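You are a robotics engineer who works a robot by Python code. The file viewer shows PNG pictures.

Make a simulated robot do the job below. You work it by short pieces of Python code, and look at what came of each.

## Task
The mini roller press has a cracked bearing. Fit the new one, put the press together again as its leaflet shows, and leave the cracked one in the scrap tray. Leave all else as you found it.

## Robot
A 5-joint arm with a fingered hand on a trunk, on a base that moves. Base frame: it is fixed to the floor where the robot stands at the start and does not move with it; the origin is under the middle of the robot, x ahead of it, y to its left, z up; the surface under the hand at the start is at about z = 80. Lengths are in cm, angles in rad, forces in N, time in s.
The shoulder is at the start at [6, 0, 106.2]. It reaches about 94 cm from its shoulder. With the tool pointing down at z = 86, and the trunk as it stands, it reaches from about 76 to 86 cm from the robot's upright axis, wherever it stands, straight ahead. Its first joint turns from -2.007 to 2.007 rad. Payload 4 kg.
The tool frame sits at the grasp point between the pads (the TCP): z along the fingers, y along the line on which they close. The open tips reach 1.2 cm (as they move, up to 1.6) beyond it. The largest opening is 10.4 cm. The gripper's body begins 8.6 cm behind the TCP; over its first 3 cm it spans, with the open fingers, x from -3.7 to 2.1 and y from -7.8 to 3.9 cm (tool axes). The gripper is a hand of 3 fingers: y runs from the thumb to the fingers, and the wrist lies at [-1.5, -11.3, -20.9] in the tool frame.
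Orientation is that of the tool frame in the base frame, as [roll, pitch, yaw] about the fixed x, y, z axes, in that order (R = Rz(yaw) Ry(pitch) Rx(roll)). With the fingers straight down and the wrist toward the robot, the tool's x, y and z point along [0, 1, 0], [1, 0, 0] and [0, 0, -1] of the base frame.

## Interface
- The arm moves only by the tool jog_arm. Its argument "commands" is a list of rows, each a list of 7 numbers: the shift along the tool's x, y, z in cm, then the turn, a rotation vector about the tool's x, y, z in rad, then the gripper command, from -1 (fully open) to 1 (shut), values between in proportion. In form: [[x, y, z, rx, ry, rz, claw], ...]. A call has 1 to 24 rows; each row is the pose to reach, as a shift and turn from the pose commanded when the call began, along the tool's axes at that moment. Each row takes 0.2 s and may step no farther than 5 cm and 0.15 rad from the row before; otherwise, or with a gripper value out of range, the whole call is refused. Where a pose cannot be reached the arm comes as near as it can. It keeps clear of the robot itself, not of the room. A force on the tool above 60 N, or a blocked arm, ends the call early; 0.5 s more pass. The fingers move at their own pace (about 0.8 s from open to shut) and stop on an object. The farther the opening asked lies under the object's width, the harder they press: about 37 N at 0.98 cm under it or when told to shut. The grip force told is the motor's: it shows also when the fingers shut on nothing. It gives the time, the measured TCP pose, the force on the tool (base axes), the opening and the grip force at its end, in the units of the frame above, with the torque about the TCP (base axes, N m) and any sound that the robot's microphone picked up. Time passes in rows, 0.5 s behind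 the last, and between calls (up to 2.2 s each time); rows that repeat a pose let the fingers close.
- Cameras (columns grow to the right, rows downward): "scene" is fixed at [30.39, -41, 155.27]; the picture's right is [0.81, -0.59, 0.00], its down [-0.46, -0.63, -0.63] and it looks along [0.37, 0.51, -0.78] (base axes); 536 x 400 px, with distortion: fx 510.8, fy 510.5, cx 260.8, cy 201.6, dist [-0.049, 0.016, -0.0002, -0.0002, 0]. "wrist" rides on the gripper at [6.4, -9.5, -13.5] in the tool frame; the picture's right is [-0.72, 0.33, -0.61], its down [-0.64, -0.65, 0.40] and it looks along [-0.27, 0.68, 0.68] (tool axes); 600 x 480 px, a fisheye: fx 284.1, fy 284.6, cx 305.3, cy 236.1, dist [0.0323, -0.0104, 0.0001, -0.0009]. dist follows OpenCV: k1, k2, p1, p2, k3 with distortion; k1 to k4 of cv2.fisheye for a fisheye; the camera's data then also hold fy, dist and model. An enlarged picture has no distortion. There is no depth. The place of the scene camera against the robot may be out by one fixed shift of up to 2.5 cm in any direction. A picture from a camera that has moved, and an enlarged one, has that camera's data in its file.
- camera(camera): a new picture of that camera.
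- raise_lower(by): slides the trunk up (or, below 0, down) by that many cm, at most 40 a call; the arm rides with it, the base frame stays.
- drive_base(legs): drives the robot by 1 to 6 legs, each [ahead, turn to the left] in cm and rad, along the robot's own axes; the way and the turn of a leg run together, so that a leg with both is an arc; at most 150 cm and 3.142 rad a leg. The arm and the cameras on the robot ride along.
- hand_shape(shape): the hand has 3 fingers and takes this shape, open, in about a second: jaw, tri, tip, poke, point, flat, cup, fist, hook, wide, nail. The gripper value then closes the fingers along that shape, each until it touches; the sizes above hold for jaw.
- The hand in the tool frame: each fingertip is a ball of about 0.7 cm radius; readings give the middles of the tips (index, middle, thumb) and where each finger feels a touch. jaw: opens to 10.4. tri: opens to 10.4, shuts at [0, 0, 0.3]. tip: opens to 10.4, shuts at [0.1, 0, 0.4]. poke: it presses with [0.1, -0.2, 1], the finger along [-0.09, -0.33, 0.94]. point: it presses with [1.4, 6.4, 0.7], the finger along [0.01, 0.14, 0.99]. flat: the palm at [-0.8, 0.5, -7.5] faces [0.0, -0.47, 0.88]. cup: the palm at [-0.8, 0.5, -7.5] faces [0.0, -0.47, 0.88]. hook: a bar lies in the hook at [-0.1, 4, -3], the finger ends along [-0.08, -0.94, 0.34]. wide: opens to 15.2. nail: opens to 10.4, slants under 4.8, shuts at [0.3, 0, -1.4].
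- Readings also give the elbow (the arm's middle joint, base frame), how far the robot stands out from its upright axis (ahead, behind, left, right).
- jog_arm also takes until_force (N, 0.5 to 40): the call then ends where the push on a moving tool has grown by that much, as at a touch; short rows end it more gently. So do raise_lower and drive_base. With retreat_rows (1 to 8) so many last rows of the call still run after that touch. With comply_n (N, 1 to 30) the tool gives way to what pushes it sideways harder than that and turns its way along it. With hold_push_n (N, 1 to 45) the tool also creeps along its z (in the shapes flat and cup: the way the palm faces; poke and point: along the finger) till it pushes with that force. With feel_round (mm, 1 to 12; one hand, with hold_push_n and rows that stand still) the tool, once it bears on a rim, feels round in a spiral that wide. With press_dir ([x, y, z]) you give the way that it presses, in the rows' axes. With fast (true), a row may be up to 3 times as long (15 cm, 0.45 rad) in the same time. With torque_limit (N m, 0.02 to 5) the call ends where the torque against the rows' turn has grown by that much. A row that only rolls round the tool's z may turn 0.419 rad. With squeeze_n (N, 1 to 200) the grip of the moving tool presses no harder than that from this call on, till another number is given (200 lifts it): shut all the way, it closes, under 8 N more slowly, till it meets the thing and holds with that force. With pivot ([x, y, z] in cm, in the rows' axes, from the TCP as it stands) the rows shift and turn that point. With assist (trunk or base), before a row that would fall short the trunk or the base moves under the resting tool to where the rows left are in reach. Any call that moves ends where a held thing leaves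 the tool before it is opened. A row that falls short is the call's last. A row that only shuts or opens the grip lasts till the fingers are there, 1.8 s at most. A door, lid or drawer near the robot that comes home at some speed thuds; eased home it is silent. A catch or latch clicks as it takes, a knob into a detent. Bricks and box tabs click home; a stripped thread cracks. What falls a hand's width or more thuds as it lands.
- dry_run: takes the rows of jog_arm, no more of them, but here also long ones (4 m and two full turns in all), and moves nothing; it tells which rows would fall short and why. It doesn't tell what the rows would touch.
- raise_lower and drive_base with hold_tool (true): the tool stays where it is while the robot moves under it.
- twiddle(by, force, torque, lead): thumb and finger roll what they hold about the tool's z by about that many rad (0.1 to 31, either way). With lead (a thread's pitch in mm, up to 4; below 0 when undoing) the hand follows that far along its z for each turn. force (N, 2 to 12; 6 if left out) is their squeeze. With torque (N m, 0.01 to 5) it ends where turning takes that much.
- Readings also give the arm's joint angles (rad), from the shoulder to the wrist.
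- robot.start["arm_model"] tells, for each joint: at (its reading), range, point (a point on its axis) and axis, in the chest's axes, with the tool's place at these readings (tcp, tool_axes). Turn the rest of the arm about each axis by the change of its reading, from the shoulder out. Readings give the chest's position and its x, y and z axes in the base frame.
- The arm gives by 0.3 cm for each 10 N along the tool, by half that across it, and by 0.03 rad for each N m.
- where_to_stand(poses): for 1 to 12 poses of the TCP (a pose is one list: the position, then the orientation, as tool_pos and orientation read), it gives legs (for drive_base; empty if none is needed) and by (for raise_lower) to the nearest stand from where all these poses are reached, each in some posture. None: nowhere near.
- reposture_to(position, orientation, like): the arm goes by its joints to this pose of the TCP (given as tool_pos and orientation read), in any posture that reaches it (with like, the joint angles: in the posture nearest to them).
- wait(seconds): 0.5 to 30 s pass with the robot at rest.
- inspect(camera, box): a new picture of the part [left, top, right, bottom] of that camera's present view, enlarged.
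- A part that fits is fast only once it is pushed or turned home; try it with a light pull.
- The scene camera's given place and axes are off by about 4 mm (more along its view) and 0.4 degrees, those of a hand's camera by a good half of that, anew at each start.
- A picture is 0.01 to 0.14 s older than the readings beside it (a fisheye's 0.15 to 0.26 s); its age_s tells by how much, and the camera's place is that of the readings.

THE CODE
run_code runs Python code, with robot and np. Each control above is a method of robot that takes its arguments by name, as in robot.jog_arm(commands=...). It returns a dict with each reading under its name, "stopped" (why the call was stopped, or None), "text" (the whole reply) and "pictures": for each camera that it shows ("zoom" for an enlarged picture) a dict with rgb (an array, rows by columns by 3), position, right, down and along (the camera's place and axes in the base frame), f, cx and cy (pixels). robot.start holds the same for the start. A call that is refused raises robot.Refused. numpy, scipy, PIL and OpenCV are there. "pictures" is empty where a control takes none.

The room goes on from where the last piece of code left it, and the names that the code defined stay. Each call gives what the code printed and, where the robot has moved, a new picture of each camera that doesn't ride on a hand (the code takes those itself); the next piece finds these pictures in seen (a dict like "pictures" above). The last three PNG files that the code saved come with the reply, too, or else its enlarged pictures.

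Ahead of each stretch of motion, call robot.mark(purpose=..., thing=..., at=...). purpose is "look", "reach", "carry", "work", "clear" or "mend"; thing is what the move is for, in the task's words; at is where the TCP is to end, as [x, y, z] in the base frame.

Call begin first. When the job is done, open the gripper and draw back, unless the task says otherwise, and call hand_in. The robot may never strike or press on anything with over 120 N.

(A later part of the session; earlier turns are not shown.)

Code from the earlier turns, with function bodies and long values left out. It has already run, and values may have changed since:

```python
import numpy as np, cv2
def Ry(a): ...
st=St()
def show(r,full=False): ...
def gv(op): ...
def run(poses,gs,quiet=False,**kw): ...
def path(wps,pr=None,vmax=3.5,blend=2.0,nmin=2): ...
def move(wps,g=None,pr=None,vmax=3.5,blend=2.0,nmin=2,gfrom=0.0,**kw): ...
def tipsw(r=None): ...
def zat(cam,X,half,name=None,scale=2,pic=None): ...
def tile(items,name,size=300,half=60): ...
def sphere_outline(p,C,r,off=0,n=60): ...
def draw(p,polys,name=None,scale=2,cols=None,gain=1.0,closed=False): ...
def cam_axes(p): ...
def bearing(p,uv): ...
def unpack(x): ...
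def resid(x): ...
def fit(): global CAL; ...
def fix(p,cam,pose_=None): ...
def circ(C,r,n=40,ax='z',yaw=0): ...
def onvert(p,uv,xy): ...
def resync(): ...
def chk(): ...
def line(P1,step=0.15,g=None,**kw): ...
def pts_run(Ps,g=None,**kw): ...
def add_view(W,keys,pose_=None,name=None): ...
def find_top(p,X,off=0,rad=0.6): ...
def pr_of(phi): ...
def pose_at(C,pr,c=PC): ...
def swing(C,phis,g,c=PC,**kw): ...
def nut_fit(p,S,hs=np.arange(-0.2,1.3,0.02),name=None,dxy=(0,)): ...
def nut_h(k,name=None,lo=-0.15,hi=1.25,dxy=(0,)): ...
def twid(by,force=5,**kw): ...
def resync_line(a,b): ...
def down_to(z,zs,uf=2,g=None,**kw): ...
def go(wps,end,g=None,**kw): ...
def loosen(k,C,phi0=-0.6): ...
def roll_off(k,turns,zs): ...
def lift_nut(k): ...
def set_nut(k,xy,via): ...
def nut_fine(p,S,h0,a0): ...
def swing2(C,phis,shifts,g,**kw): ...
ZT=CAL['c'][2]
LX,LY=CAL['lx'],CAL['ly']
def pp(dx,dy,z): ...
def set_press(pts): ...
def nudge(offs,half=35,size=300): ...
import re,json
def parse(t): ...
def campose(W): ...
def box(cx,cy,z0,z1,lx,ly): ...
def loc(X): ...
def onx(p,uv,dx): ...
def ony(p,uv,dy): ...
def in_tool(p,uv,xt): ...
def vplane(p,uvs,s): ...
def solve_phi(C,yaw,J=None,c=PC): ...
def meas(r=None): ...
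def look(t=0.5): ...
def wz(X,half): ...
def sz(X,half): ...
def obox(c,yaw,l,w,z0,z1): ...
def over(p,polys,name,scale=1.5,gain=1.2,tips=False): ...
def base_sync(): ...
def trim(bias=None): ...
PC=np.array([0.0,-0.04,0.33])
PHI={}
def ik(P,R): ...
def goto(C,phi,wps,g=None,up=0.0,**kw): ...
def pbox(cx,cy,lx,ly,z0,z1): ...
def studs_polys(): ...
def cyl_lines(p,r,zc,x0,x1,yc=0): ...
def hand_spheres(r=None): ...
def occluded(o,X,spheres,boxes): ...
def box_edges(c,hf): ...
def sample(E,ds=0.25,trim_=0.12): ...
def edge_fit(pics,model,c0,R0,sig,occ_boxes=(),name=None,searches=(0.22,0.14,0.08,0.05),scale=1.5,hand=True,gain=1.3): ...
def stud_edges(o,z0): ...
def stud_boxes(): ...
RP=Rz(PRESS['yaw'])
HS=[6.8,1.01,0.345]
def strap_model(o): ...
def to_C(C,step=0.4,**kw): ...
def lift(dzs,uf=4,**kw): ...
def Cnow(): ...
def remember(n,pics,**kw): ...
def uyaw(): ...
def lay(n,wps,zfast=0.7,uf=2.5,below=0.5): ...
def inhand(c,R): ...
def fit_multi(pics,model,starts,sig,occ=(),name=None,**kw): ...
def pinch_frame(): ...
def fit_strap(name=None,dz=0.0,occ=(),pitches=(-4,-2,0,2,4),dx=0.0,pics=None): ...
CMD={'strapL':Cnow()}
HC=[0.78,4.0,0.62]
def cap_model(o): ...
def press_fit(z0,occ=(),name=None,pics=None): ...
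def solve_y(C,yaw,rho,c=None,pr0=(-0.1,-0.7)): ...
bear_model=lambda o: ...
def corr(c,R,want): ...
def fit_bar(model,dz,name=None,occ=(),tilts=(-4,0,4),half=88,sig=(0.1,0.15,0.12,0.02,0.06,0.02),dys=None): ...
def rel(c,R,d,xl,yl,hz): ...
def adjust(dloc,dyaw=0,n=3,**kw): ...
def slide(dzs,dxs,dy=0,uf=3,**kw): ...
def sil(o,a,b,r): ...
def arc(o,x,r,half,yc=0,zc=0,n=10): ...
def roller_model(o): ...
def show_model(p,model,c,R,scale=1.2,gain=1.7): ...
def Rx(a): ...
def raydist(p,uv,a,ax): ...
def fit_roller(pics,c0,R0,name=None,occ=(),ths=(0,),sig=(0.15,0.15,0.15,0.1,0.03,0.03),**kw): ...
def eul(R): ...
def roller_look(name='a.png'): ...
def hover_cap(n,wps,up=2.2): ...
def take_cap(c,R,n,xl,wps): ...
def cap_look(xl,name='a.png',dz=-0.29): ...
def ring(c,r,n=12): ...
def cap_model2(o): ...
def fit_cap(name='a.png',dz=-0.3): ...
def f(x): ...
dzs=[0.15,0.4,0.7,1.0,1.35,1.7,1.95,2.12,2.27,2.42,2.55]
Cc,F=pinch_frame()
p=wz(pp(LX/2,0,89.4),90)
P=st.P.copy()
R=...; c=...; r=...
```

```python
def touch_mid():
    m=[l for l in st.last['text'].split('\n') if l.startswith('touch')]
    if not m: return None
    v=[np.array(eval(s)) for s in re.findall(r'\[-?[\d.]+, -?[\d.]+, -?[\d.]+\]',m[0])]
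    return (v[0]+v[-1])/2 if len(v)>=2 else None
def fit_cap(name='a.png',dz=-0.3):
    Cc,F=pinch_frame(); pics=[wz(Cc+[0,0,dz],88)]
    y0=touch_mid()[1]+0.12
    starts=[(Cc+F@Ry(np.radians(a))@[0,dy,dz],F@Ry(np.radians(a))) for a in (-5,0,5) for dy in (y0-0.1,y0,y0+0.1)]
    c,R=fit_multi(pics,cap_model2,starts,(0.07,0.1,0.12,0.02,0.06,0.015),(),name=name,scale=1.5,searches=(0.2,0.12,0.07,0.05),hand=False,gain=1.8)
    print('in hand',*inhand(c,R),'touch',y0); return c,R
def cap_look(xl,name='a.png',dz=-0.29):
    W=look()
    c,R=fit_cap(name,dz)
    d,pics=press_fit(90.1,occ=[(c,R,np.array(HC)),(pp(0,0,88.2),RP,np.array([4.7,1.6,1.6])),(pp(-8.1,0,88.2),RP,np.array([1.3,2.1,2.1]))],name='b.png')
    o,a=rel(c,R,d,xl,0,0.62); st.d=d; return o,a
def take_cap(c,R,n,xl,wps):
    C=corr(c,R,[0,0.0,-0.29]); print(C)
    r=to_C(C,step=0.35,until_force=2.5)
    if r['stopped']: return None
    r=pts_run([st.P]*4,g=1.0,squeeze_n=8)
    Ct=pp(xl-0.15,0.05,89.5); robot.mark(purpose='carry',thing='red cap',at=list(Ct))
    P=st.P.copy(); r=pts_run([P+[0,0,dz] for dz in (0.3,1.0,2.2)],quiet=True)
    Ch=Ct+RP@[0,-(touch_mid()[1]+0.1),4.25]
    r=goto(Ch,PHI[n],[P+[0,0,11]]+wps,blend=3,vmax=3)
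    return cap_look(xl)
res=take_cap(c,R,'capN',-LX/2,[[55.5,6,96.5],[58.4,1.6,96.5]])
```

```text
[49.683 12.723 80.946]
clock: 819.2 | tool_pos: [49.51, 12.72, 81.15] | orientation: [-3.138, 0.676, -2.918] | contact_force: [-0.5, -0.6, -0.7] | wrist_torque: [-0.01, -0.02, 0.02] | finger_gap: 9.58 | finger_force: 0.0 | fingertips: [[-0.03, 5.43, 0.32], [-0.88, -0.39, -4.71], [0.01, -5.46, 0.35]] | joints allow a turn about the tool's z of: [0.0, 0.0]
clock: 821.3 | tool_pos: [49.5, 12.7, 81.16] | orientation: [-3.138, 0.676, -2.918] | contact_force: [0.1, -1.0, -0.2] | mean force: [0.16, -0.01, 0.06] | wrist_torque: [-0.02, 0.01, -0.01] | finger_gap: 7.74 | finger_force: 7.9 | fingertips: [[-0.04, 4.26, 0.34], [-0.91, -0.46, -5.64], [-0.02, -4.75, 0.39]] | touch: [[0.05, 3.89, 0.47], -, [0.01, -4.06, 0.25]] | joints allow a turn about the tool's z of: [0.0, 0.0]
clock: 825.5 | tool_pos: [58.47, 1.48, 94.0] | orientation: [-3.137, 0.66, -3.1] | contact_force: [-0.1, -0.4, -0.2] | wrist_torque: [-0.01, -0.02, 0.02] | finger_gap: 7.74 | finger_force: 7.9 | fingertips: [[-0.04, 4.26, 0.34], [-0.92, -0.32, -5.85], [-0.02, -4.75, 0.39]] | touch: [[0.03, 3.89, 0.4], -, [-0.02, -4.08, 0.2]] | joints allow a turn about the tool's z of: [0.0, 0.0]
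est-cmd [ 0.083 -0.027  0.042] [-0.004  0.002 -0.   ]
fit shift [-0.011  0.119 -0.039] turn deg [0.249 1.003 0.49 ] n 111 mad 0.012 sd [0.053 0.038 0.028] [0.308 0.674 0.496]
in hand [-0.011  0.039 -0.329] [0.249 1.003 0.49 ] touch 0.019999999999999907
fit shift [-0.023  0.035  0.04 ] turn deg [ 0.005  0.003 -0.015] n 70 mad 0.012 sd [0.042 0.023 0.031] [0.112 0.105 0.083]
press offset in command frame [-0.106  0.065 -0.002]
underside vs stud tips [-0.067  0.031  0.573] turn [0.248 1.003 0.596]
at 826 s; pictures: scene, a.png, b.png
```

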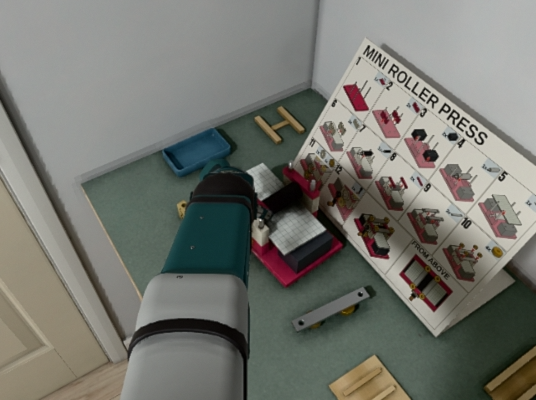

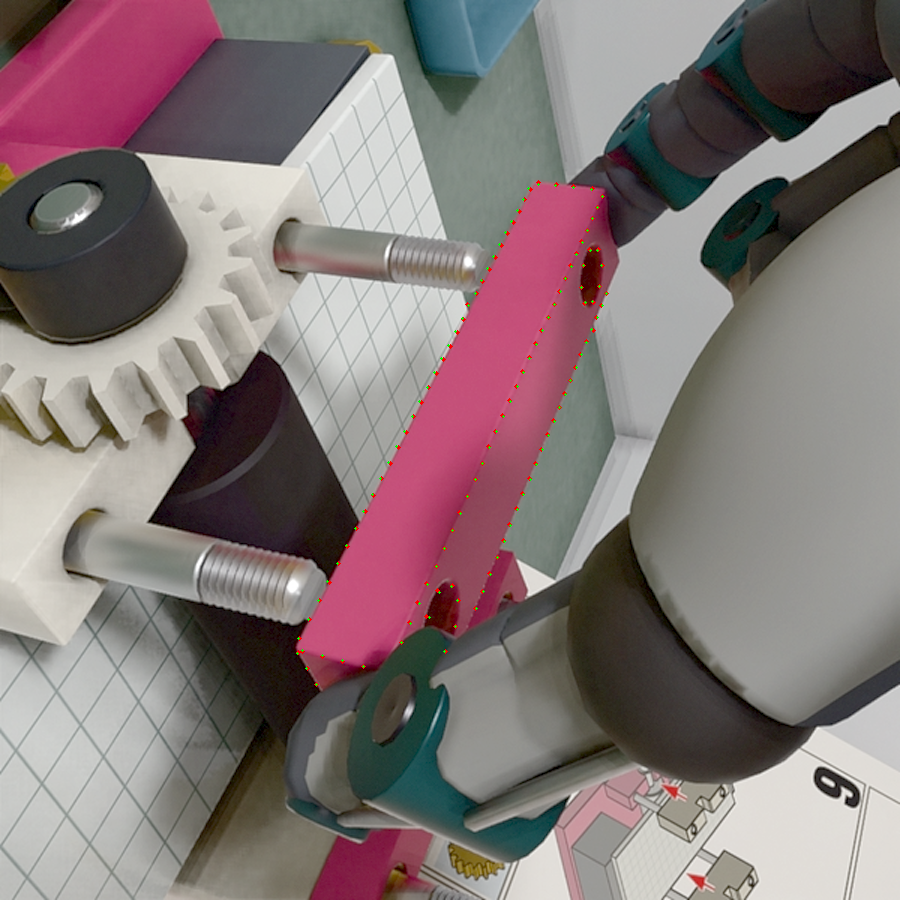

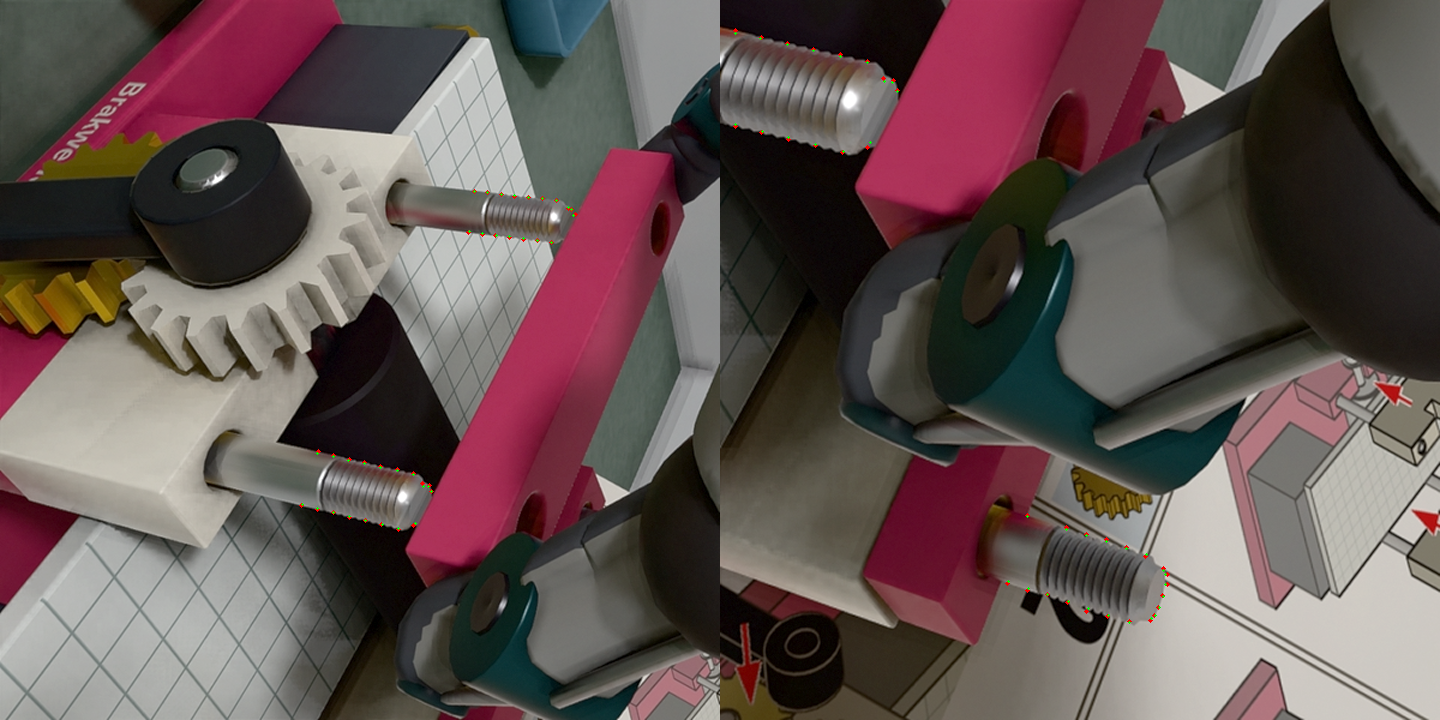

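```python
dzs=[0.2,0.4,0.55,0.7,0.85,1.0,1.2,1.5,1.85,2.25,2.65,3.05,3.4,3.7,3.9,4.05,4.2,4.32]
r=slide(dzs,[0.05]*len(dzs),dy=0.01,uf=5.5)
W=look(); show(st.last); Cc,F=pinch_frame(); print(loc(Cc))
p=wz(pp(-LX/2,0,89.4),100); over(p,[l+st.d for l in pbox(-LX/2,0,1.56,8,88.75,89.99)],'a.png',1.5,1.5);
```

```text
clock: 829.9 | tool_pos: [58.61, 1.53, 89.8] | orientation: [-3.137, 0.663, -3.1] | contact_force: [-0.3, 0.2, -0.7] | wrist_torque: [0.02, 0.01, 0.04] | finger_gap: 7.74 | finger_force: 7.7 | fingertips: [[-0.04, 4.26, 0.34], [-0.92, -0.32, -5.85], [-0.03, -4.68, 0.27]] | touch: [[0.01, 3.89, 0.39], -, [-0.03, -4.14, 0.19]] | joints allow a turn about the tool's z of: [0.0, 0.0]
went down 4.319999999999993
est-cmd [0.119 0.052 0.165] [-0.003  0.001 -0.   ]
clock: 830.5 | tool_pos: [58.61, 1.52, 89.8] | orientation: [-3.137, 0.663, -3.1] | contact_force: [0.2, 0.3, 0.3] | mean force: [0.27, 0.3, 0.31] | wrist_torque: [0.01, 0.0, 0.0] | finger_gap: 7.74 | finger_force: 7.8 | fingertips: [[-0.04, 4.26, 0.34], [-0.92, -0.32, -5.85], [-0.03, -4.68, 0.27]] | touch: [[-0.03, 3.87, 0.37], -, [0.01, -4.11, 0.23]]
[-5.616  0.112 89.595]
at 831 s; pictures: scene, a.png
```

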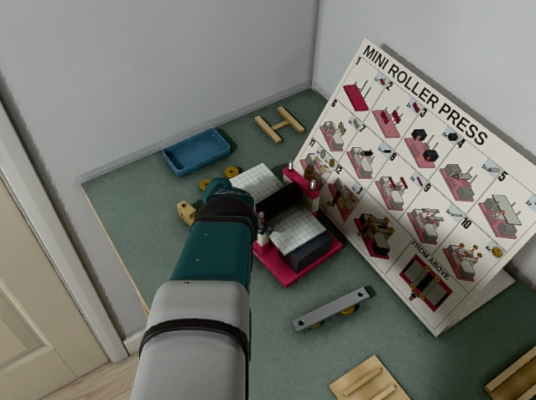

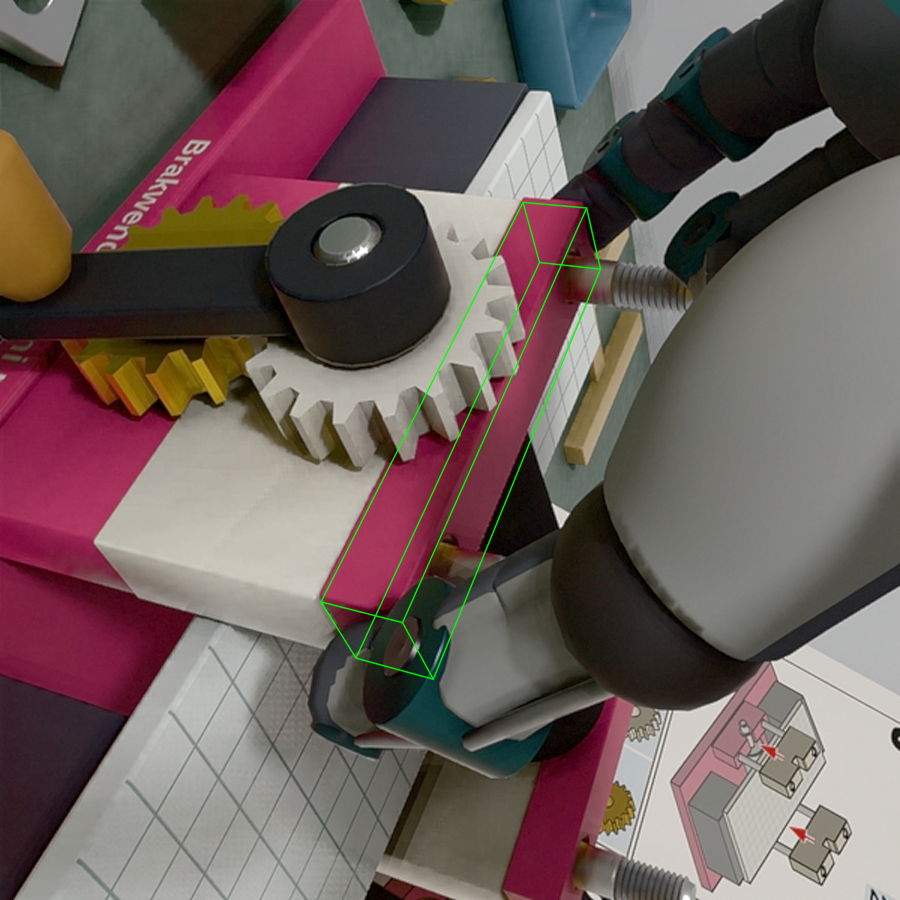

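```python
robot.mark(purpose='clear',thing='red cap',at=list(st.P+[0,0,6]))
P=st.P.copy()
r=pts_run([P,P],g=gv(9.7))
if r['finger_force']<1:
    r=pts_run([P+[-0.1,0,dz] for dz in (0.4,1.2,2.6)],quiet=True)
    C=CMD['strapL']+[0,0,0.05]; robot.mark(purpose='reach',thing='steel strap',at=list(C))
    r=goto(C,PHI['strapL'],[P+[-0.2,0,7],[60,-14,96],[60.9,-17.7,90]],g=gv(3.3),gfrom=0.25,up=1.8,blend=3,vmax=3.2)
    W=look()
    nuts=[(np.array([58.1,-16.9,80.9]),np.eye(3),np.array([1.1,1.1,0.68])),(np.array([63.9,-18.45,80.9]),np.eye(3),np.array([1.1,1.1,0.68]))]
    c,R=fit_strap('a.png',dz=-1.8,pitches=(0,),pics=[wz(C+[-4,0.5,0],70),wz(C+[3,-0.5,0],55)])
```

```text
clock: 832.3 | tool_pos: [58.48, 1.46, 89.75] | orientation: [-3.137, 0.663, -3.1] | contact_force: [-0.4, 0.8, 0.1] | mean force: [-0.03, 0.19, 0.17] | wrist_torque: [-0.01, 0.01, 0.01] | finger_gap: 9.41 | finger_force: 0.1 | fingertips: [[-0.02, 5.64, 0.27], [-0.88, -0.37, -4.82], [-0.01, -5.69, 0.23]] | joints allow a turn about the tool's z of: [0.0, 0.0]
clock: 836.5 | tool_pos: [60.96, -17.76, 84.09] | orientation: [-3.139, 0.706, 3.002] | contact_force: [0.3, 0.7, -0.3] | wrist_torque: [-0.01, -0.01, 0.02] | finger_gap: 3.33 | finger_force: 0.0 | fingertips: [[0.01, 2.34, 0.41], [-0.84, -0.41, -4.73], [0.0, -2.46, 0.39]] | joints allow a turn about the tool's z of: [0.0, 0.0]
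est-cmd [ 0.11  -0.079  0.142] [-0.003  0.004 -0.003]
fit shift [-0.175  0.067  0.072] turn deg [-0.781  0.01  -1.024] n 194 mad 0.003 sd [0.048 0.041 0.035] [0.45  0.27  0.323]
in hand [-0.175  0.007 -1.728] [-0.781  0.01  -1.024] clock 837.0
at 837 s; pictures: scene, a.png
```

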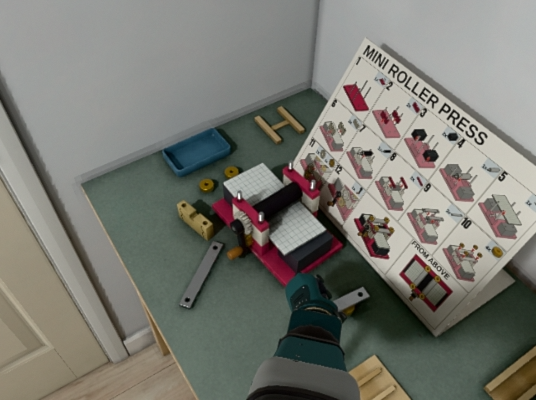

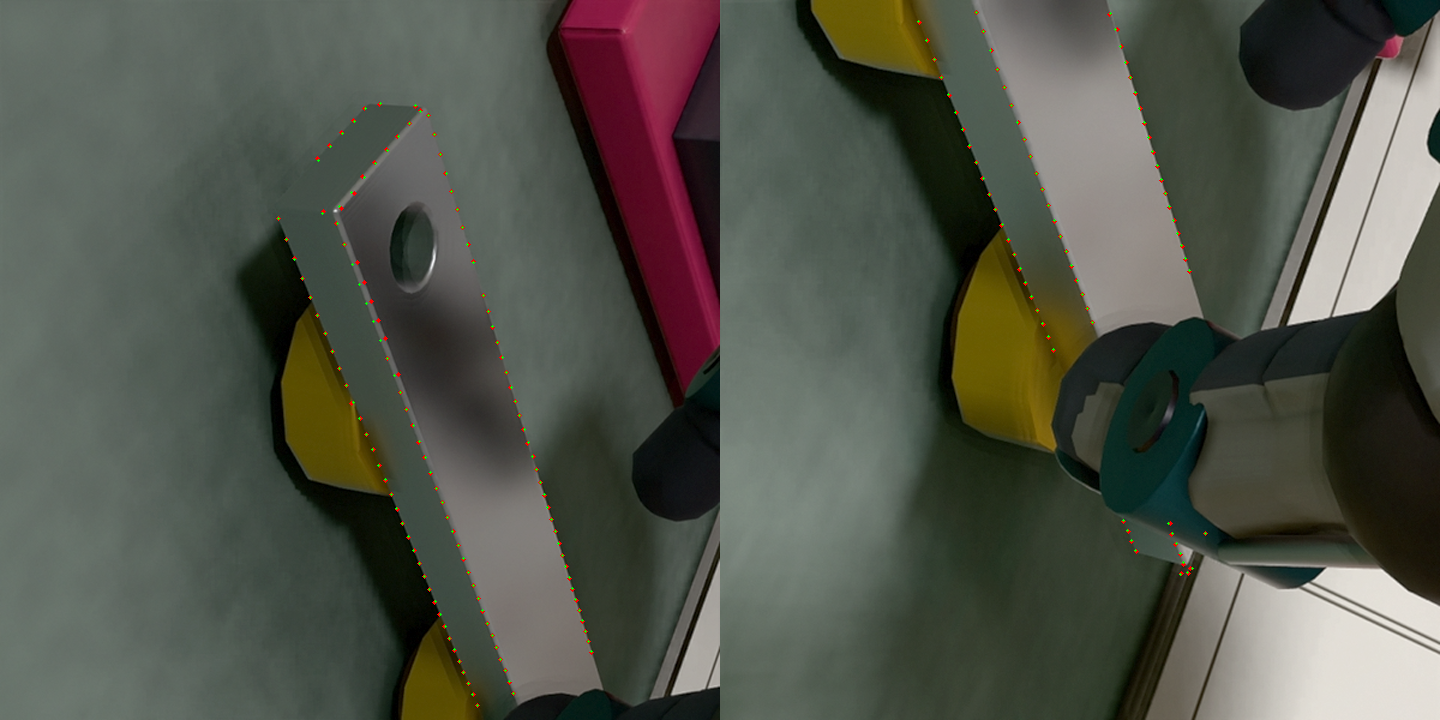

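```python
C=corr(c,R,[0.04,-0.02,-0.07]); print(C)
ph1=solve_phi(C,uyaw()+np.radians(-1.0),c=PC)[0]; C0=Cnow(); ph0=st.phi
poses=[pose_at(C0+(C-C0)*np.array([min(1,2*t),min(1,2*t),t]),pr_of(ph0+(ph1-ph0)*min(1,2*t)),PC) for t in (0.25,0.5,0.72,0.9,1,1)]
r=run(poses,[st.g]*6,until_force=2.5); st.phi=ph1; st.pr=pr_of(ph1)
def strap_look(yl,name='a.png',pitches=(-6,-3,0,3,6),dz=-0.05):
    W=look()
    c,R=fit_strap(name,dz=dz,occ=stud_boxes(),pitches=pitches,dx=0.03)
    d,pics=press_fit(90.1,occ=[(c,R,np.array(HS)),(pp(-8.1,0,88.2),RP,np.array([1.3,2.1,2.1]))],name='b.png'); st.d=d
    for s_ in (-1,1): print('hole',s_,RP.T@(c+R@[s_*LX/2,0,-HS[2]]-(pp(s_*LX/2,yl,ZT)+d)))
    return rel(c,R,d,0,yl,HS[2])
if not r['stopped']:
    r=pts_run([st.P]*3,g=1.0,squeeze_n=12)
    W=look(0); c,R=fit_strap('a.png',dz=-0.05,pitches=(0,),dx=0.04)
```

```text
[ 60.827 -17.622  82.072]
clock: 838.4 | tool_pos: [60.79, -17.62, 82.41] | orientation: [3.139, 0.683, 2.983] | contact_force: [0.0, 0.0, -0.4] | wrist_torque: [-0.02, -0.03, 0.0] | finger_gap: 3.33 | finger_force: 0.1 | fingertips: [[0.01, 2.34, 0.41], [-0.84, -0.41, -4.73], [0.0, -2.46, 0.39]] | joints allow a turn about the tool's z of: [0.0, 0.0]
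clock: 840.9 | tool_pos: [60.56, -17.55, 82.31] | orientation: [3.137, 0.683, 2.982] | contact_force: [0.6, -0.4, 1.8] | mean force: [0.17, -0.09, 0.44] | wrist_torque: [0.06, 0.02, -0.02] | finger_gap: 1.52 | finger_force: 11.9 | fingertips: [[0.13, 1.54, 0.4], [-0.88, -0.23, -5.79], [0.02, -1.49, 0.19]] | touch: [[0.14, 1.14, 0.42], -, [0.02, -0.87, 0.26]] | joints allow a turn about the tool's z of: [0.0, 0.0]
est-cmd [ 0.018 -0.005  0.082] [ 0.004 -0.006  0.001]
fit shift [-0.074  0.011 -0.038] turn deg [-1.968  0.484  0.359] n 148 mad 0.008 sd [0.051 0.043 0.03 ] [0.533 0.188 0.285]
in hand [-0.034 -0.049 -0.088] [-1.968  0.484  0.359] clock 840.9
at 841 s; pictures: scene, a.png
```

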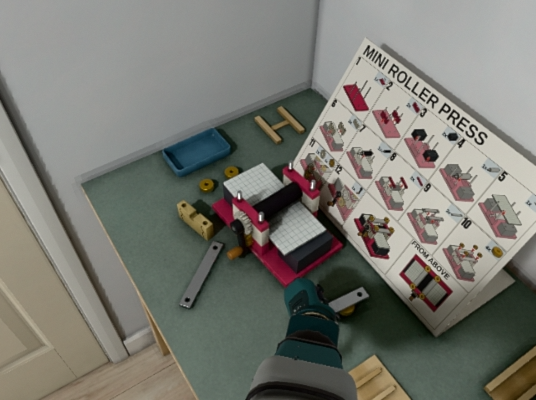

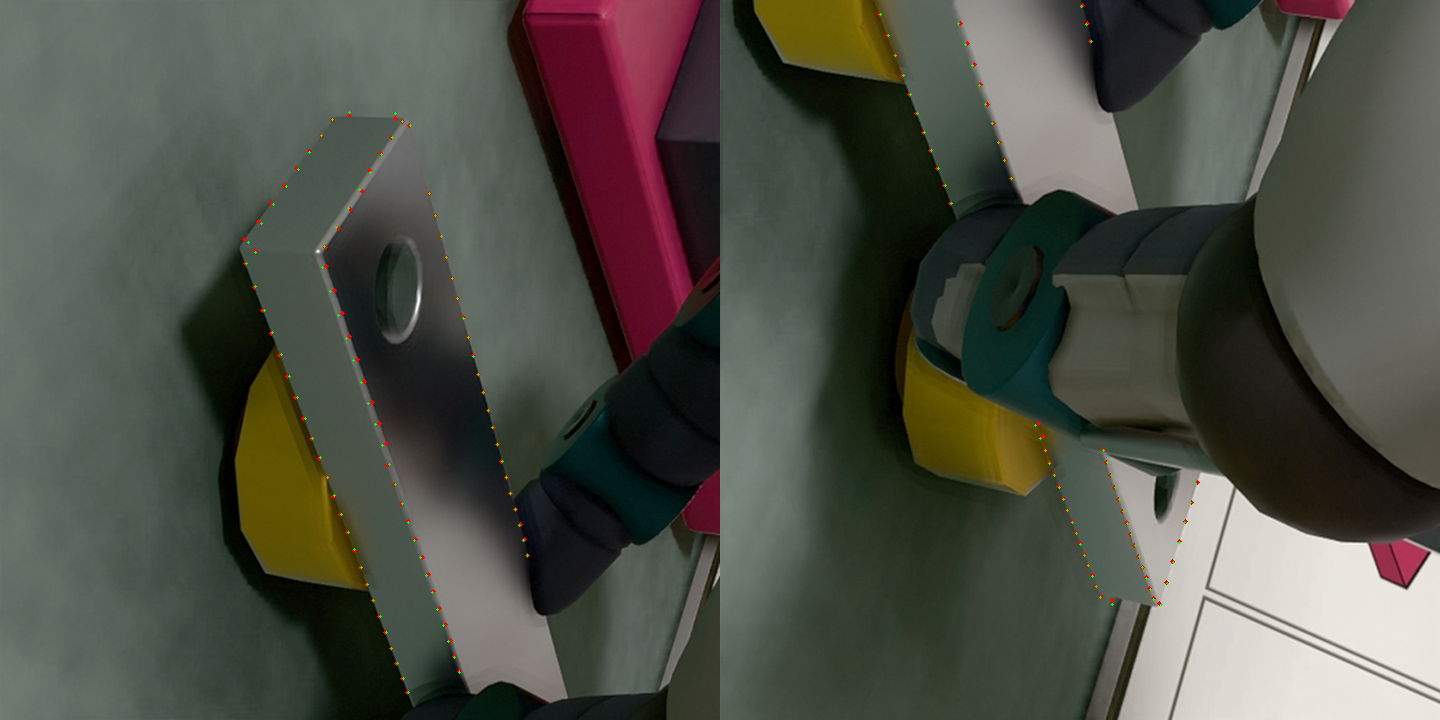

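```python
Ct=pp(-0.12,LY/2+0.1,90.45); robot.mark(purpose='carry',thing='steel strap',at=list(Ct))
P=st.P.copy(); r=pts_run([P+[0,0,dz] for dz in (0.3,1.0,2.2)],quiet=True)
Ch=Ct+[0,0,3.2]
r=goto(Ch,PHI['strapL'],[P+[0,0,13.5],[63.8,2,96.5]],blend=3,vmax=3)
o,a=strap_look(LY/2)
```

```text
clock: 845.7 | tool_pos: [64.0, 4.58, 93.8] | orientation: [3.141, 0.709, -3.105] | contact_force: [-0.6, 0.0, -1.0] | wrist_torque: [-0.01, 0.01, -0.01] | finger_gap: 1.57 | finger_force: 12.2 | fingertips: [[0.31, 1.43, 0.44], [-0.88, -0.23, -5.79], [0.23, -1.52, 0.29]] | touch: [[0.23, 1.02, 0.39], -, [0.2, -0.98, 0.38]] | joints allow a turn about the tool's z of: [0.0, 0.0]
est-cmd [ 0.027  0.008 -0.037] [ 0.001  0.004 -0.003]
fit shift [ 0.036 -0.07  -0.194] turn deg [-1.067 -0.423  0.03 ] n 132 mad 0.015 sd [0.091 0.047 0.025] [0.527 0.286 0.492]
in hand [ 0.045 -0.13  -0.247] [-1.065  5.577  0.086] clock 846.2
fit shift [-0.051  0.029  0.024] turn deg [ 0.008  0.033 -0.032] n 75 mad 0.011 sd [0.029 0.017 0.027] [0.11  0.101 0.077]
press offset in command frame [-0.078  0.021  0.06 ]
hole -1 [-0.004 -0.056  1.317]
hole 1 [-0.058 -0.061  0.222]
underside vs stud tips [-0.031 -0.059  0.77 ] turn [-1.062  5.577  0.024]
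at 846 s; pictures: scene, a.png, b.png
```

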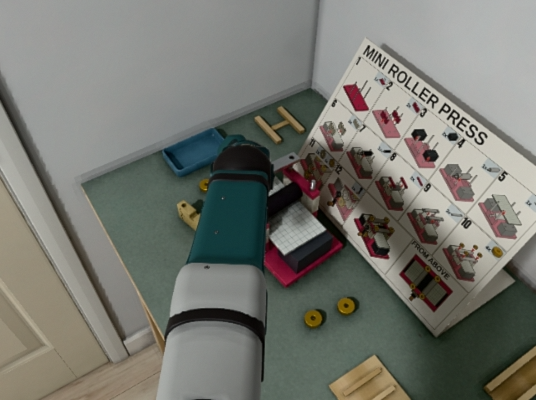

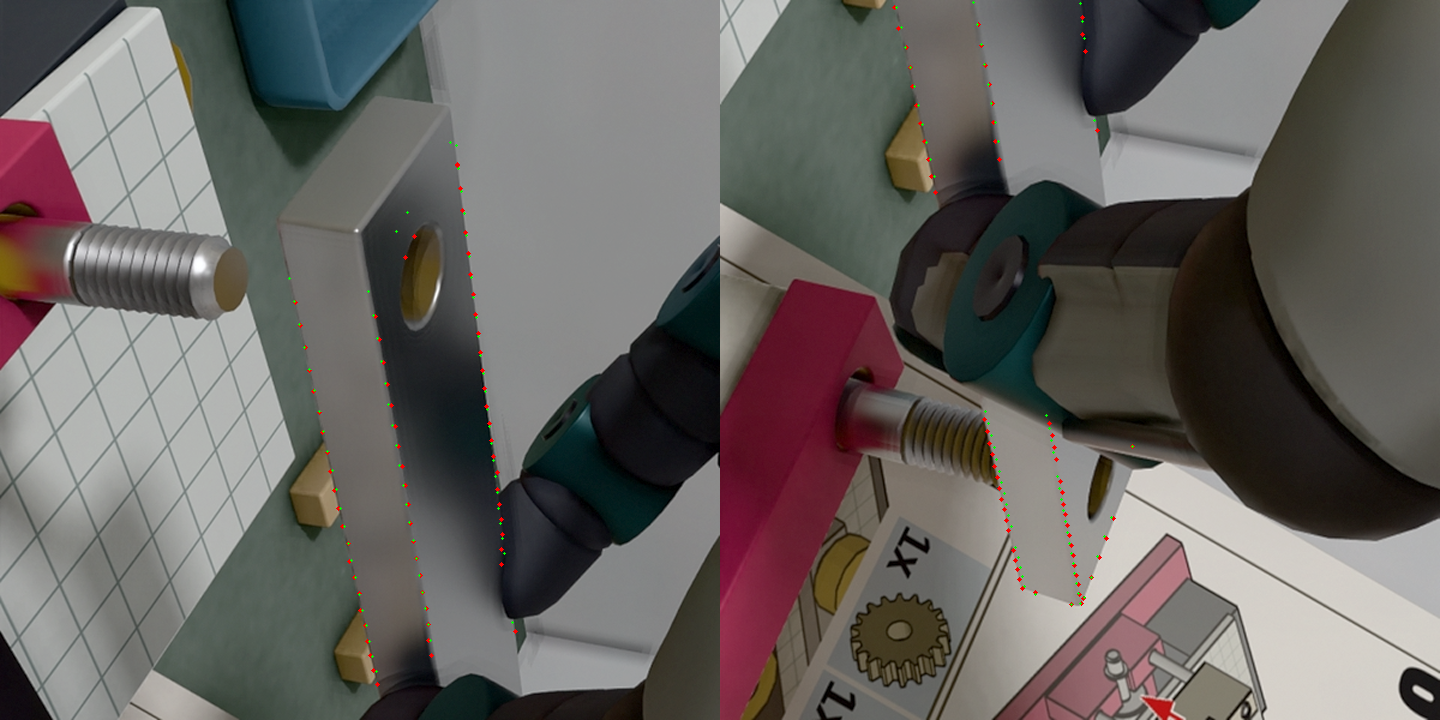

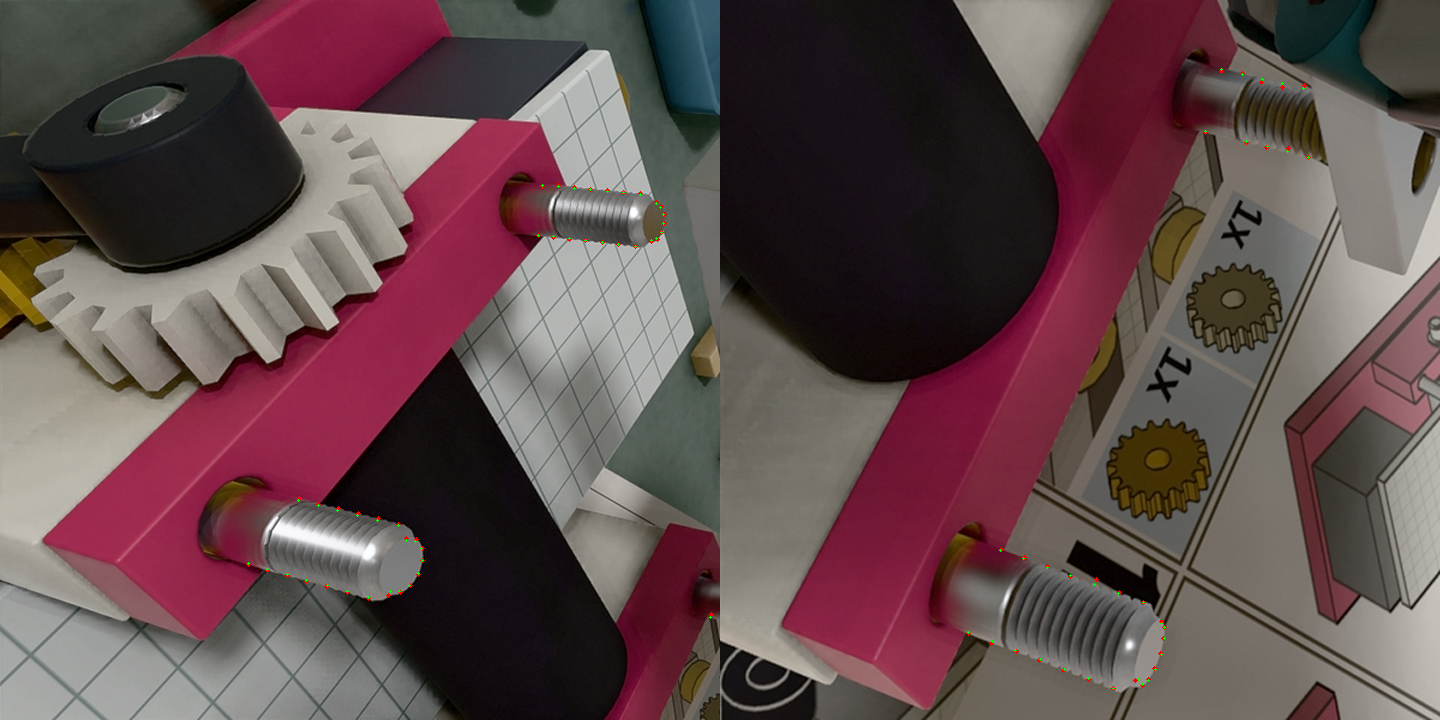

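```python
def strap_model2(o): return box_edges([0,0,0],HS)+ring([-LX/2,0,HS[2]],0.49,8)+ring([LX/2,0,HS[2]],0.49,8),[([0,0,0],HS)]
def fit_strap2(name='a.png',pitches=(0,3,6),occ=(),dxs=(-0.15,0.05),pics=None,off=None):
    Cc,F=pinch_frame(); T=np.array(st.last['fingertips']); mid=F.T@(st.PW[1]@((T[0]+T[2])/2-PC)) if off is None else np.array(off)
    pics=pics or [wz(Cc+F@[-4.7,0,0],66),wz(Cc+F@[3,0,0],50)]
    c,R=fit_multi(pics,strap_model2,[(Cc+F@(mid+[dx,-0.05,0]),F@Ry(np.radians(a))) for a in pitches for dx in dxs],[0.15,0.08,0.15,0.05,0.03,0.02],occ,name=name,scale=1.2,searches=(0.3,0.2,0.12,0.07,0.05))
    print('in hand',*inhand(c,R),'tips',mid,'clock',st.last['clock']); return c,R
def strap_look(yl,name='a.png',pitches=(0,3,6,9),dxs=(-0.2,0.0)):
    W=look()
    c,R=fit_strap2(name,pitches,stud_boxes(),dxs)
    d,pics=press_fit(90.1,occ=[(c,R,np.array(HS)),(pp(-8.1,0,88.2),RP,np.array([1.3,2.1,2.1]))]); st.d=d
    st.holes=[RP.T@(c+R@[s_*LX/2,0,-HS[2]]-(pp(s_*LX/2,yl,ZT)+d)) for s_ in (-1,1)]; print('holes near/far',*st.holes)
    return rel(c,R,d,0,yl,HS[2])
o,a=strap_look(LY/2); show(st.last)
```

```text
est-cmd [ 0.027  0.001 -0.029] [ 0.002  0.004 -0.003]
fit shift [-0.008 -0.045 -0.037] turn deg [-2.247 -1.693  1.178] n 161 mad 0.016 sd [0.07  0.053 0.029] [0.549 0.164 0.29 ]
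in hand [-0.13  -0.1   -0.183] [-2.183  4.306  1.295] tips [-0.118 -0.005 -0.147] clock 846.7
fit shift [-0.053  0.014  0.032] turn deg [ 0.008  0.032 -0.04 ] n 72 mad 0.011 sd [0.03  0.017 0.027] [0.11  0.101 0.078]
press offset in command frame [-0.08   0.015  0.06 ]
holes near/far [-0.18  -0.141  1.259] [-0.214  0.085  0.408]
underside vs stud tips [-0.197 -0.028  0.833] turn [-2.18   4.307  1.231]
clock: 846.7 | tool_pos: [64.0, 4.6, 93.8] | orientation: [3.139, 0.709, -3.107] | contact_force: [0.6, 0.3, -1.7] | mean force: [-0.26, 0.37, -1.58] | wrist_torque: [-0.01, 0.02, -0.01] | finger_gap: 1.54 | finger_force: 11.4 | fingertips: [[0.31, 1.43, 0.44], [-0.88, -0.23, -5.79], [0.06, -1.52, 0.29]] | touch: [[0.05, 1.0, 0.42], -, [0.06, -0.95, 0.28]]
at 847 s; pictures: scene, a.png
```

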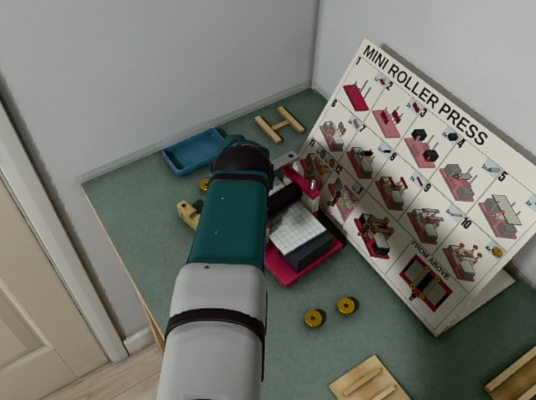

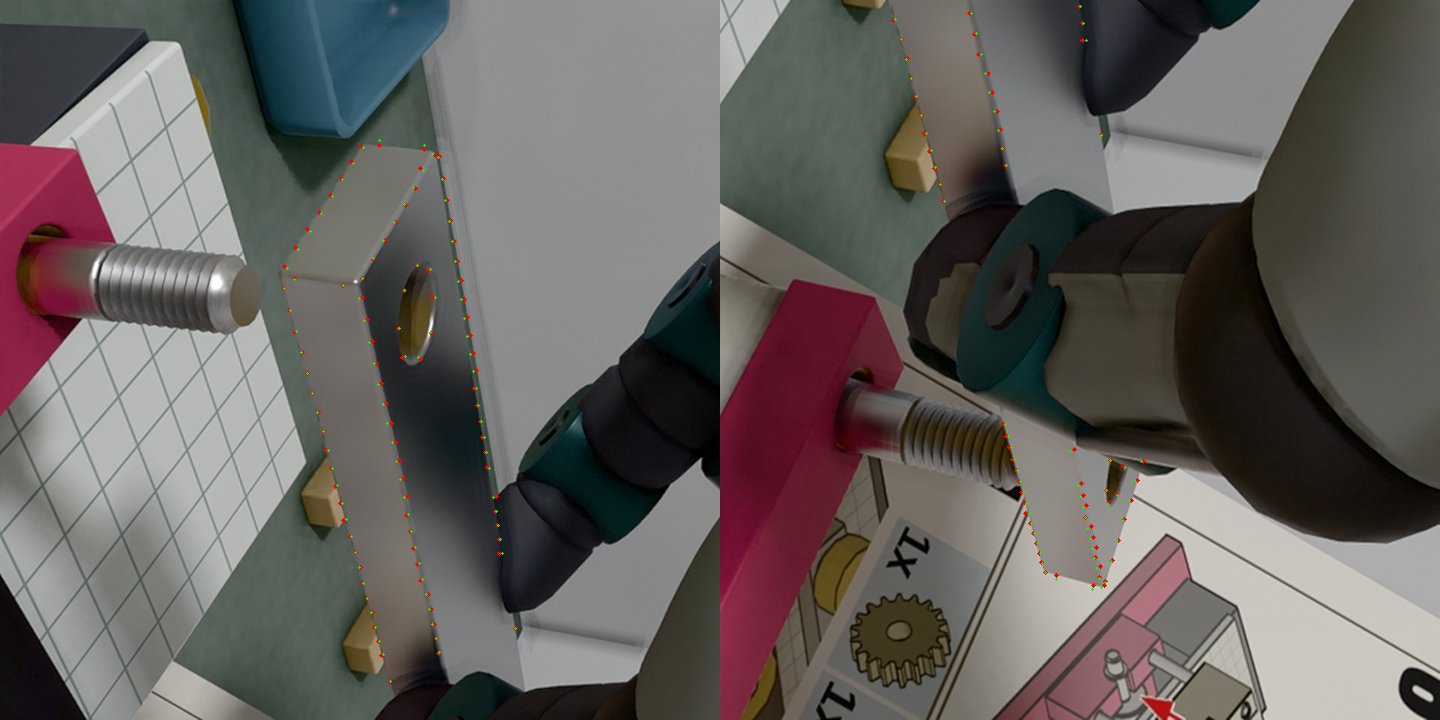

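```python
r=adjust([-o[0],0.03-o[1],-0.22],-a[2],n=2,quiet=True)
o,a=strap_look(LY/2); show(st.last)
```

```text
est-cmd [-0.026  0.011 -0.006] [-0.002 -0.002  0.002]
fit shift [ 0.158 -0.079 -0.005] turn deg [-2.922  1.85   1.125] n 162 mad 0.012 sd [0.066 0.052 0.034] [0.505 0.166 0.283]
in hand [-0.194 -0.129 -0.168] [-2.892  4.849  1.201] tips [-0.152 -0.    -0.155] clock 848.1
fit shift [-0.132  0.056  0.047] turn deg [ 0.008  0.032 -0.009] n 70 mad 0.010 sd [0.029 0.016 0.027] [0.111 0.101 0.079]
press offset in command frame [-0.107  0.043  0.053]
holes near/far [-0.021 -0.038  1.116] [-0.061 -0.02   0.158]
underside vs stud tips [-0.041 -0.029  0.637] turn [-2.85   4.874  0.214]
clock: 848.1 | tool_pos: [64.13, 4.7, 93.58] | orientation: [-3.139, 0.681, -3.121] | contact_force: [-0.1, 0.5, -1.1] | mean force: [-0.07, -0.03, -1.27] | wrist_torque: [-0.01, 0.0, -0.03] | finger_gap: 1.54 | finger_force: 11.8 | fingertips: [[0.31, 1.43, 0.44], [-0.88, -0.23, -5.79], [0.12, -1.51, 0.27]] | touch: [[0.2, 1.03, 0.48], -, [0.05, -1.0, 0.32]]
at 851 s; pictures: scene, a.png
```

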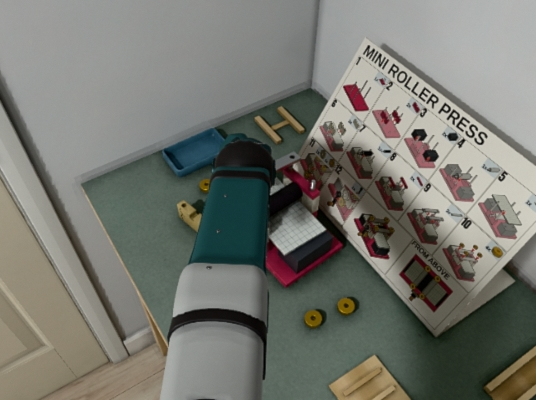

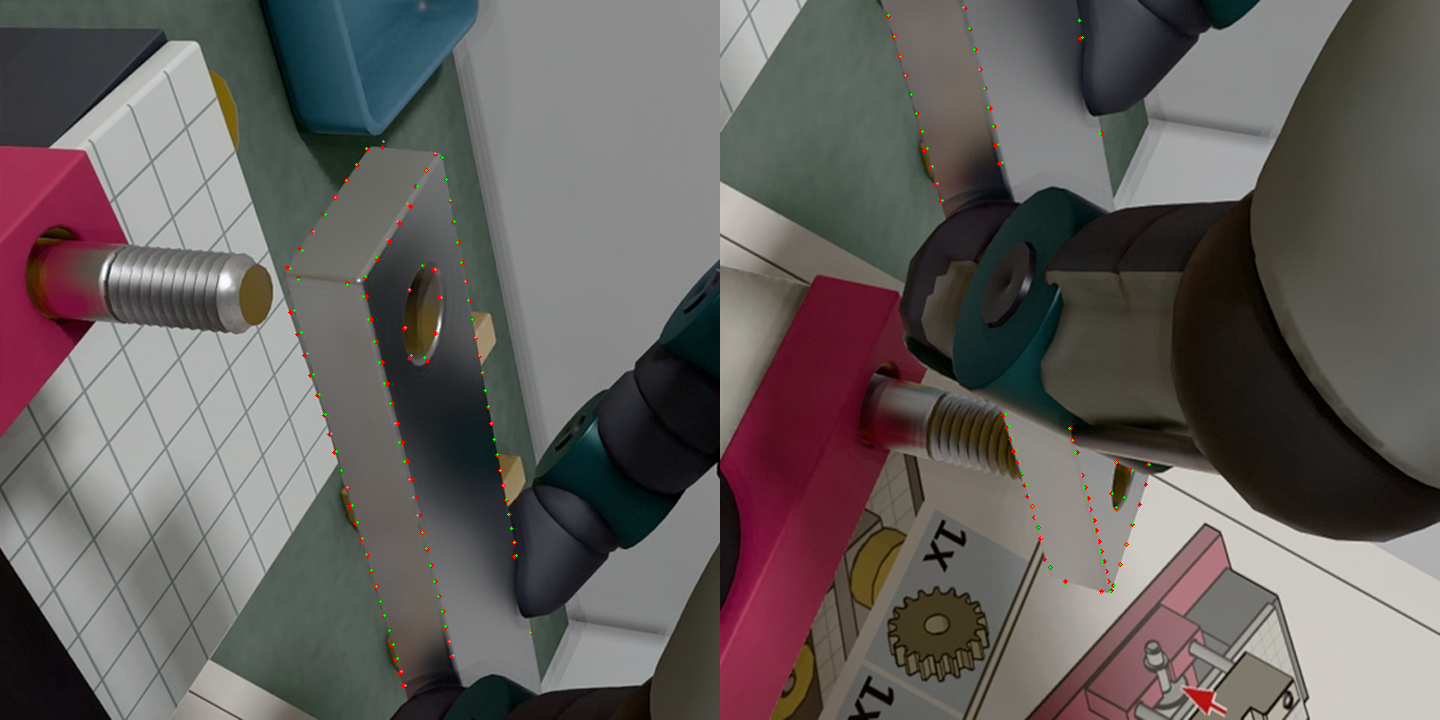

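```python
dzs=[0.12,0.26,0.4,0.55,0.7,0.85,1.0,1.15,1.3,1.45,1.6]
r=slide(dzs,[0.04]*len(dzs),dy=0.05,uf=4)
o,a=strap_look(LY/2,pitches=(-3,0,3,6)); show(st.last)
```

```text
clock: 854.9 | tool_pos: [64.32, 4.72, 92.97] | orientation: [-3.139, 0.681, -3.121] | contact_force: [-0.5, -0.6, 1.0] | wrist_torque: [0.02, 0.0, 0.0] | finger_gap: 1.39 | finger_force: 12.2 | fingertips: [[0.05, 1.51, 0.43], [-0.88, -0.23, -5.79], [0.04, -1.45, 0.32]] | touch: [[0.04, 0.98, 0.36], -, [-0.03, -1.01, 0.31]] | joints allow a turn about the tool's z of: [0.0, 0.0] | stopped in row 7: the force on the tool changed by as much as was asked; the commanded pose now lies on the row's line, as far along as the tool got
went down 0.6592189289367951
est-cmd [ 0.019 -0.008  0.074] [-0.003 -0.002  0.002]
fit shift [ 0.168 -0.112 -0.039] turn deg [-2.623  0.791 -1.693] n 164 mad 0.011 sd [0.06  0.051 0.036] [0.542 0.191 0.293]
in hand [-0.039 -0.092 -0.102] [-2.623  0.791 -1.693] tips [-0.007  0.07  -0.064] clock 855.5
fit shift [-0.101  0.003 -0.012] turn deg [-0.001  0.017 -0.007] n 60 mad 0.010 sd [0.031 0.017 0.03 ] [0.114 0.105 0.08 ]
press offset in command frame [-0.119  0.011 -0.086]
holes near/far [0.198 0.354 0.255] [ 0.185 -0.175  0.107]
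underside vs stud tips [0.192 0.089 0.181] turn [-2.616  0.813 -2.672]
clock: 855.5 | tool_pos: [64.32, 4.71, 92.98] | orientation: [-3.139, 0.681, -3.121] | contact_force: [-0.4, 0.1, 0.8] | mean force: [-0.44, 0.08, 0.35] | wrist_torque: [0.02, -0.02, -0.02] | finger_gap: 1.39 | finger_force: 11.8 | fingertips: [[0.05, 1.51, 0.43], [-0.88, -0.23, -5.79], [0.04, -1.45, 0.32]] | touch: [[-0.03, 0.95, 0.38], -, [-0.01, -1.03, 0.29]]
at 858 s; pictures: scene, a.png
```

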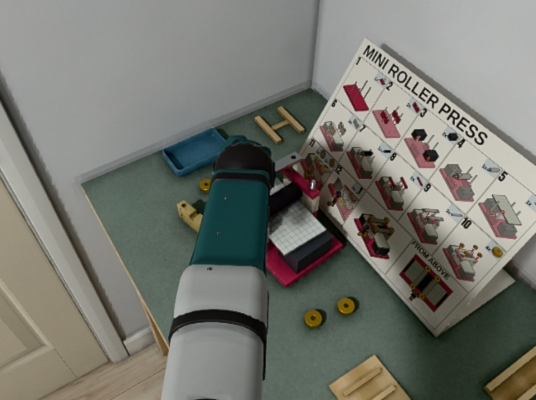

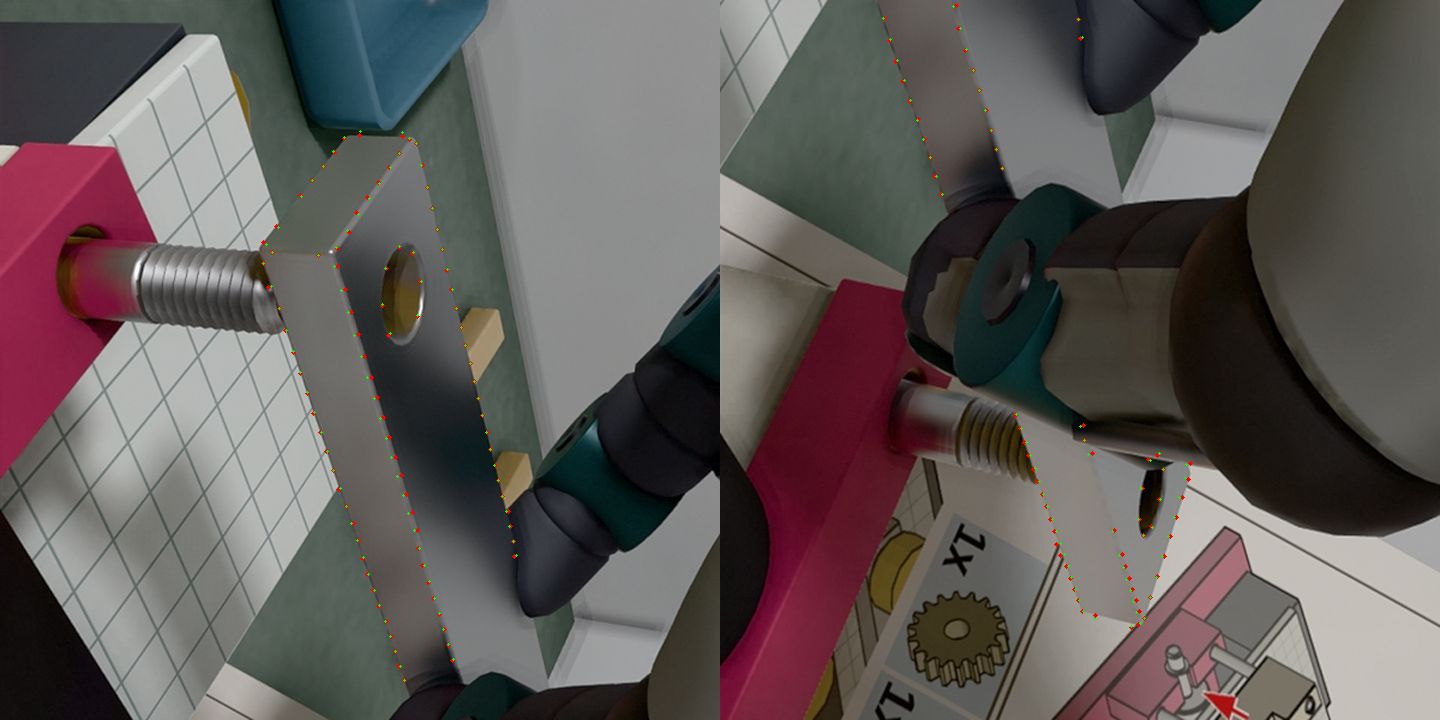

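```python
r=adjust([-o[0],0.02-o[1],0.0],-a[2],n=4)
o,a=strap_look(LY/2,pitches=(-3,0,3,6)); show(st.last)
```

```text
clock: 861.8 | tool_pos: [64.0, 4.69, 93.18] | orientation: [3.14, 0.754, -3.08] | contact_force: [0.2, 0.2, 0.1] | wrist_torque: [0.01, -0.03, -0.03] | finger_gap: 1.39 | finger_force: 11.8 | fingertips: [[-0.06, 1.34, 0.46], [-0.88, -0.23, -5.79], [0.04, -1.45, 0.32]] | touch: [[0.04, 0.96, 0.42], -, [-0.06, -1.01, 0.33]] | joints allow a turn about the tool's z of: [0.0, 0.0]
est-cmd [0.042 0.021 0.153] [ 0.    -0.001 -0.001]
fit shift [ 0.029 -0.088 -0.074] turn deg [-3.013  0.819 -1.382] n 168 mad 0.012 sd [0.067 0.052 0.032] [0.485 0.165 0.292]
in hand [-0.123 -0.153 -0.111] [-3.013  0.819 -1.382] tips [ 0.048 -0.015 -0.037] clock 862.4
fit shift [-0.121  0.084  0.078] turn deg [0.002 0.021 0.007] n 76 mad 0.010 sd [0.033 0.018 0.027] [0.114 0.101 0.073]
press offset in command frame [-0.164  0.064 -0.074]
holes near/far [-0.033 -0.106  0.238] [-0.034 -0.094  0.084]
underside vs stud tips [-0.034 -0.1    0.161] turn [-3.023  0.781  0.083]
clock: 862.4 | tool_pos: [63.97, 4.69, 93.18] | orientation: [-3.141, 0.754, -3.079] | contact_force: [0.7, -0.3, 0.0] | mean force: [-0.15, -0.18, 0.28] | wrist_torque: [0.0, -0.01, -0.01] | finger_gap: 1.39 | finger_force: 12.0 | fingertips: [[-0.06, 1.34, 0.46], [-0.88, -0.23, -5.79], [0.04, -1.45, 0.32]] | touch: [[0.04, 0.98, 0.41], -, [0.0, -0.97, 0.24]]
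at 865 s; pictures: scene, a.png
```

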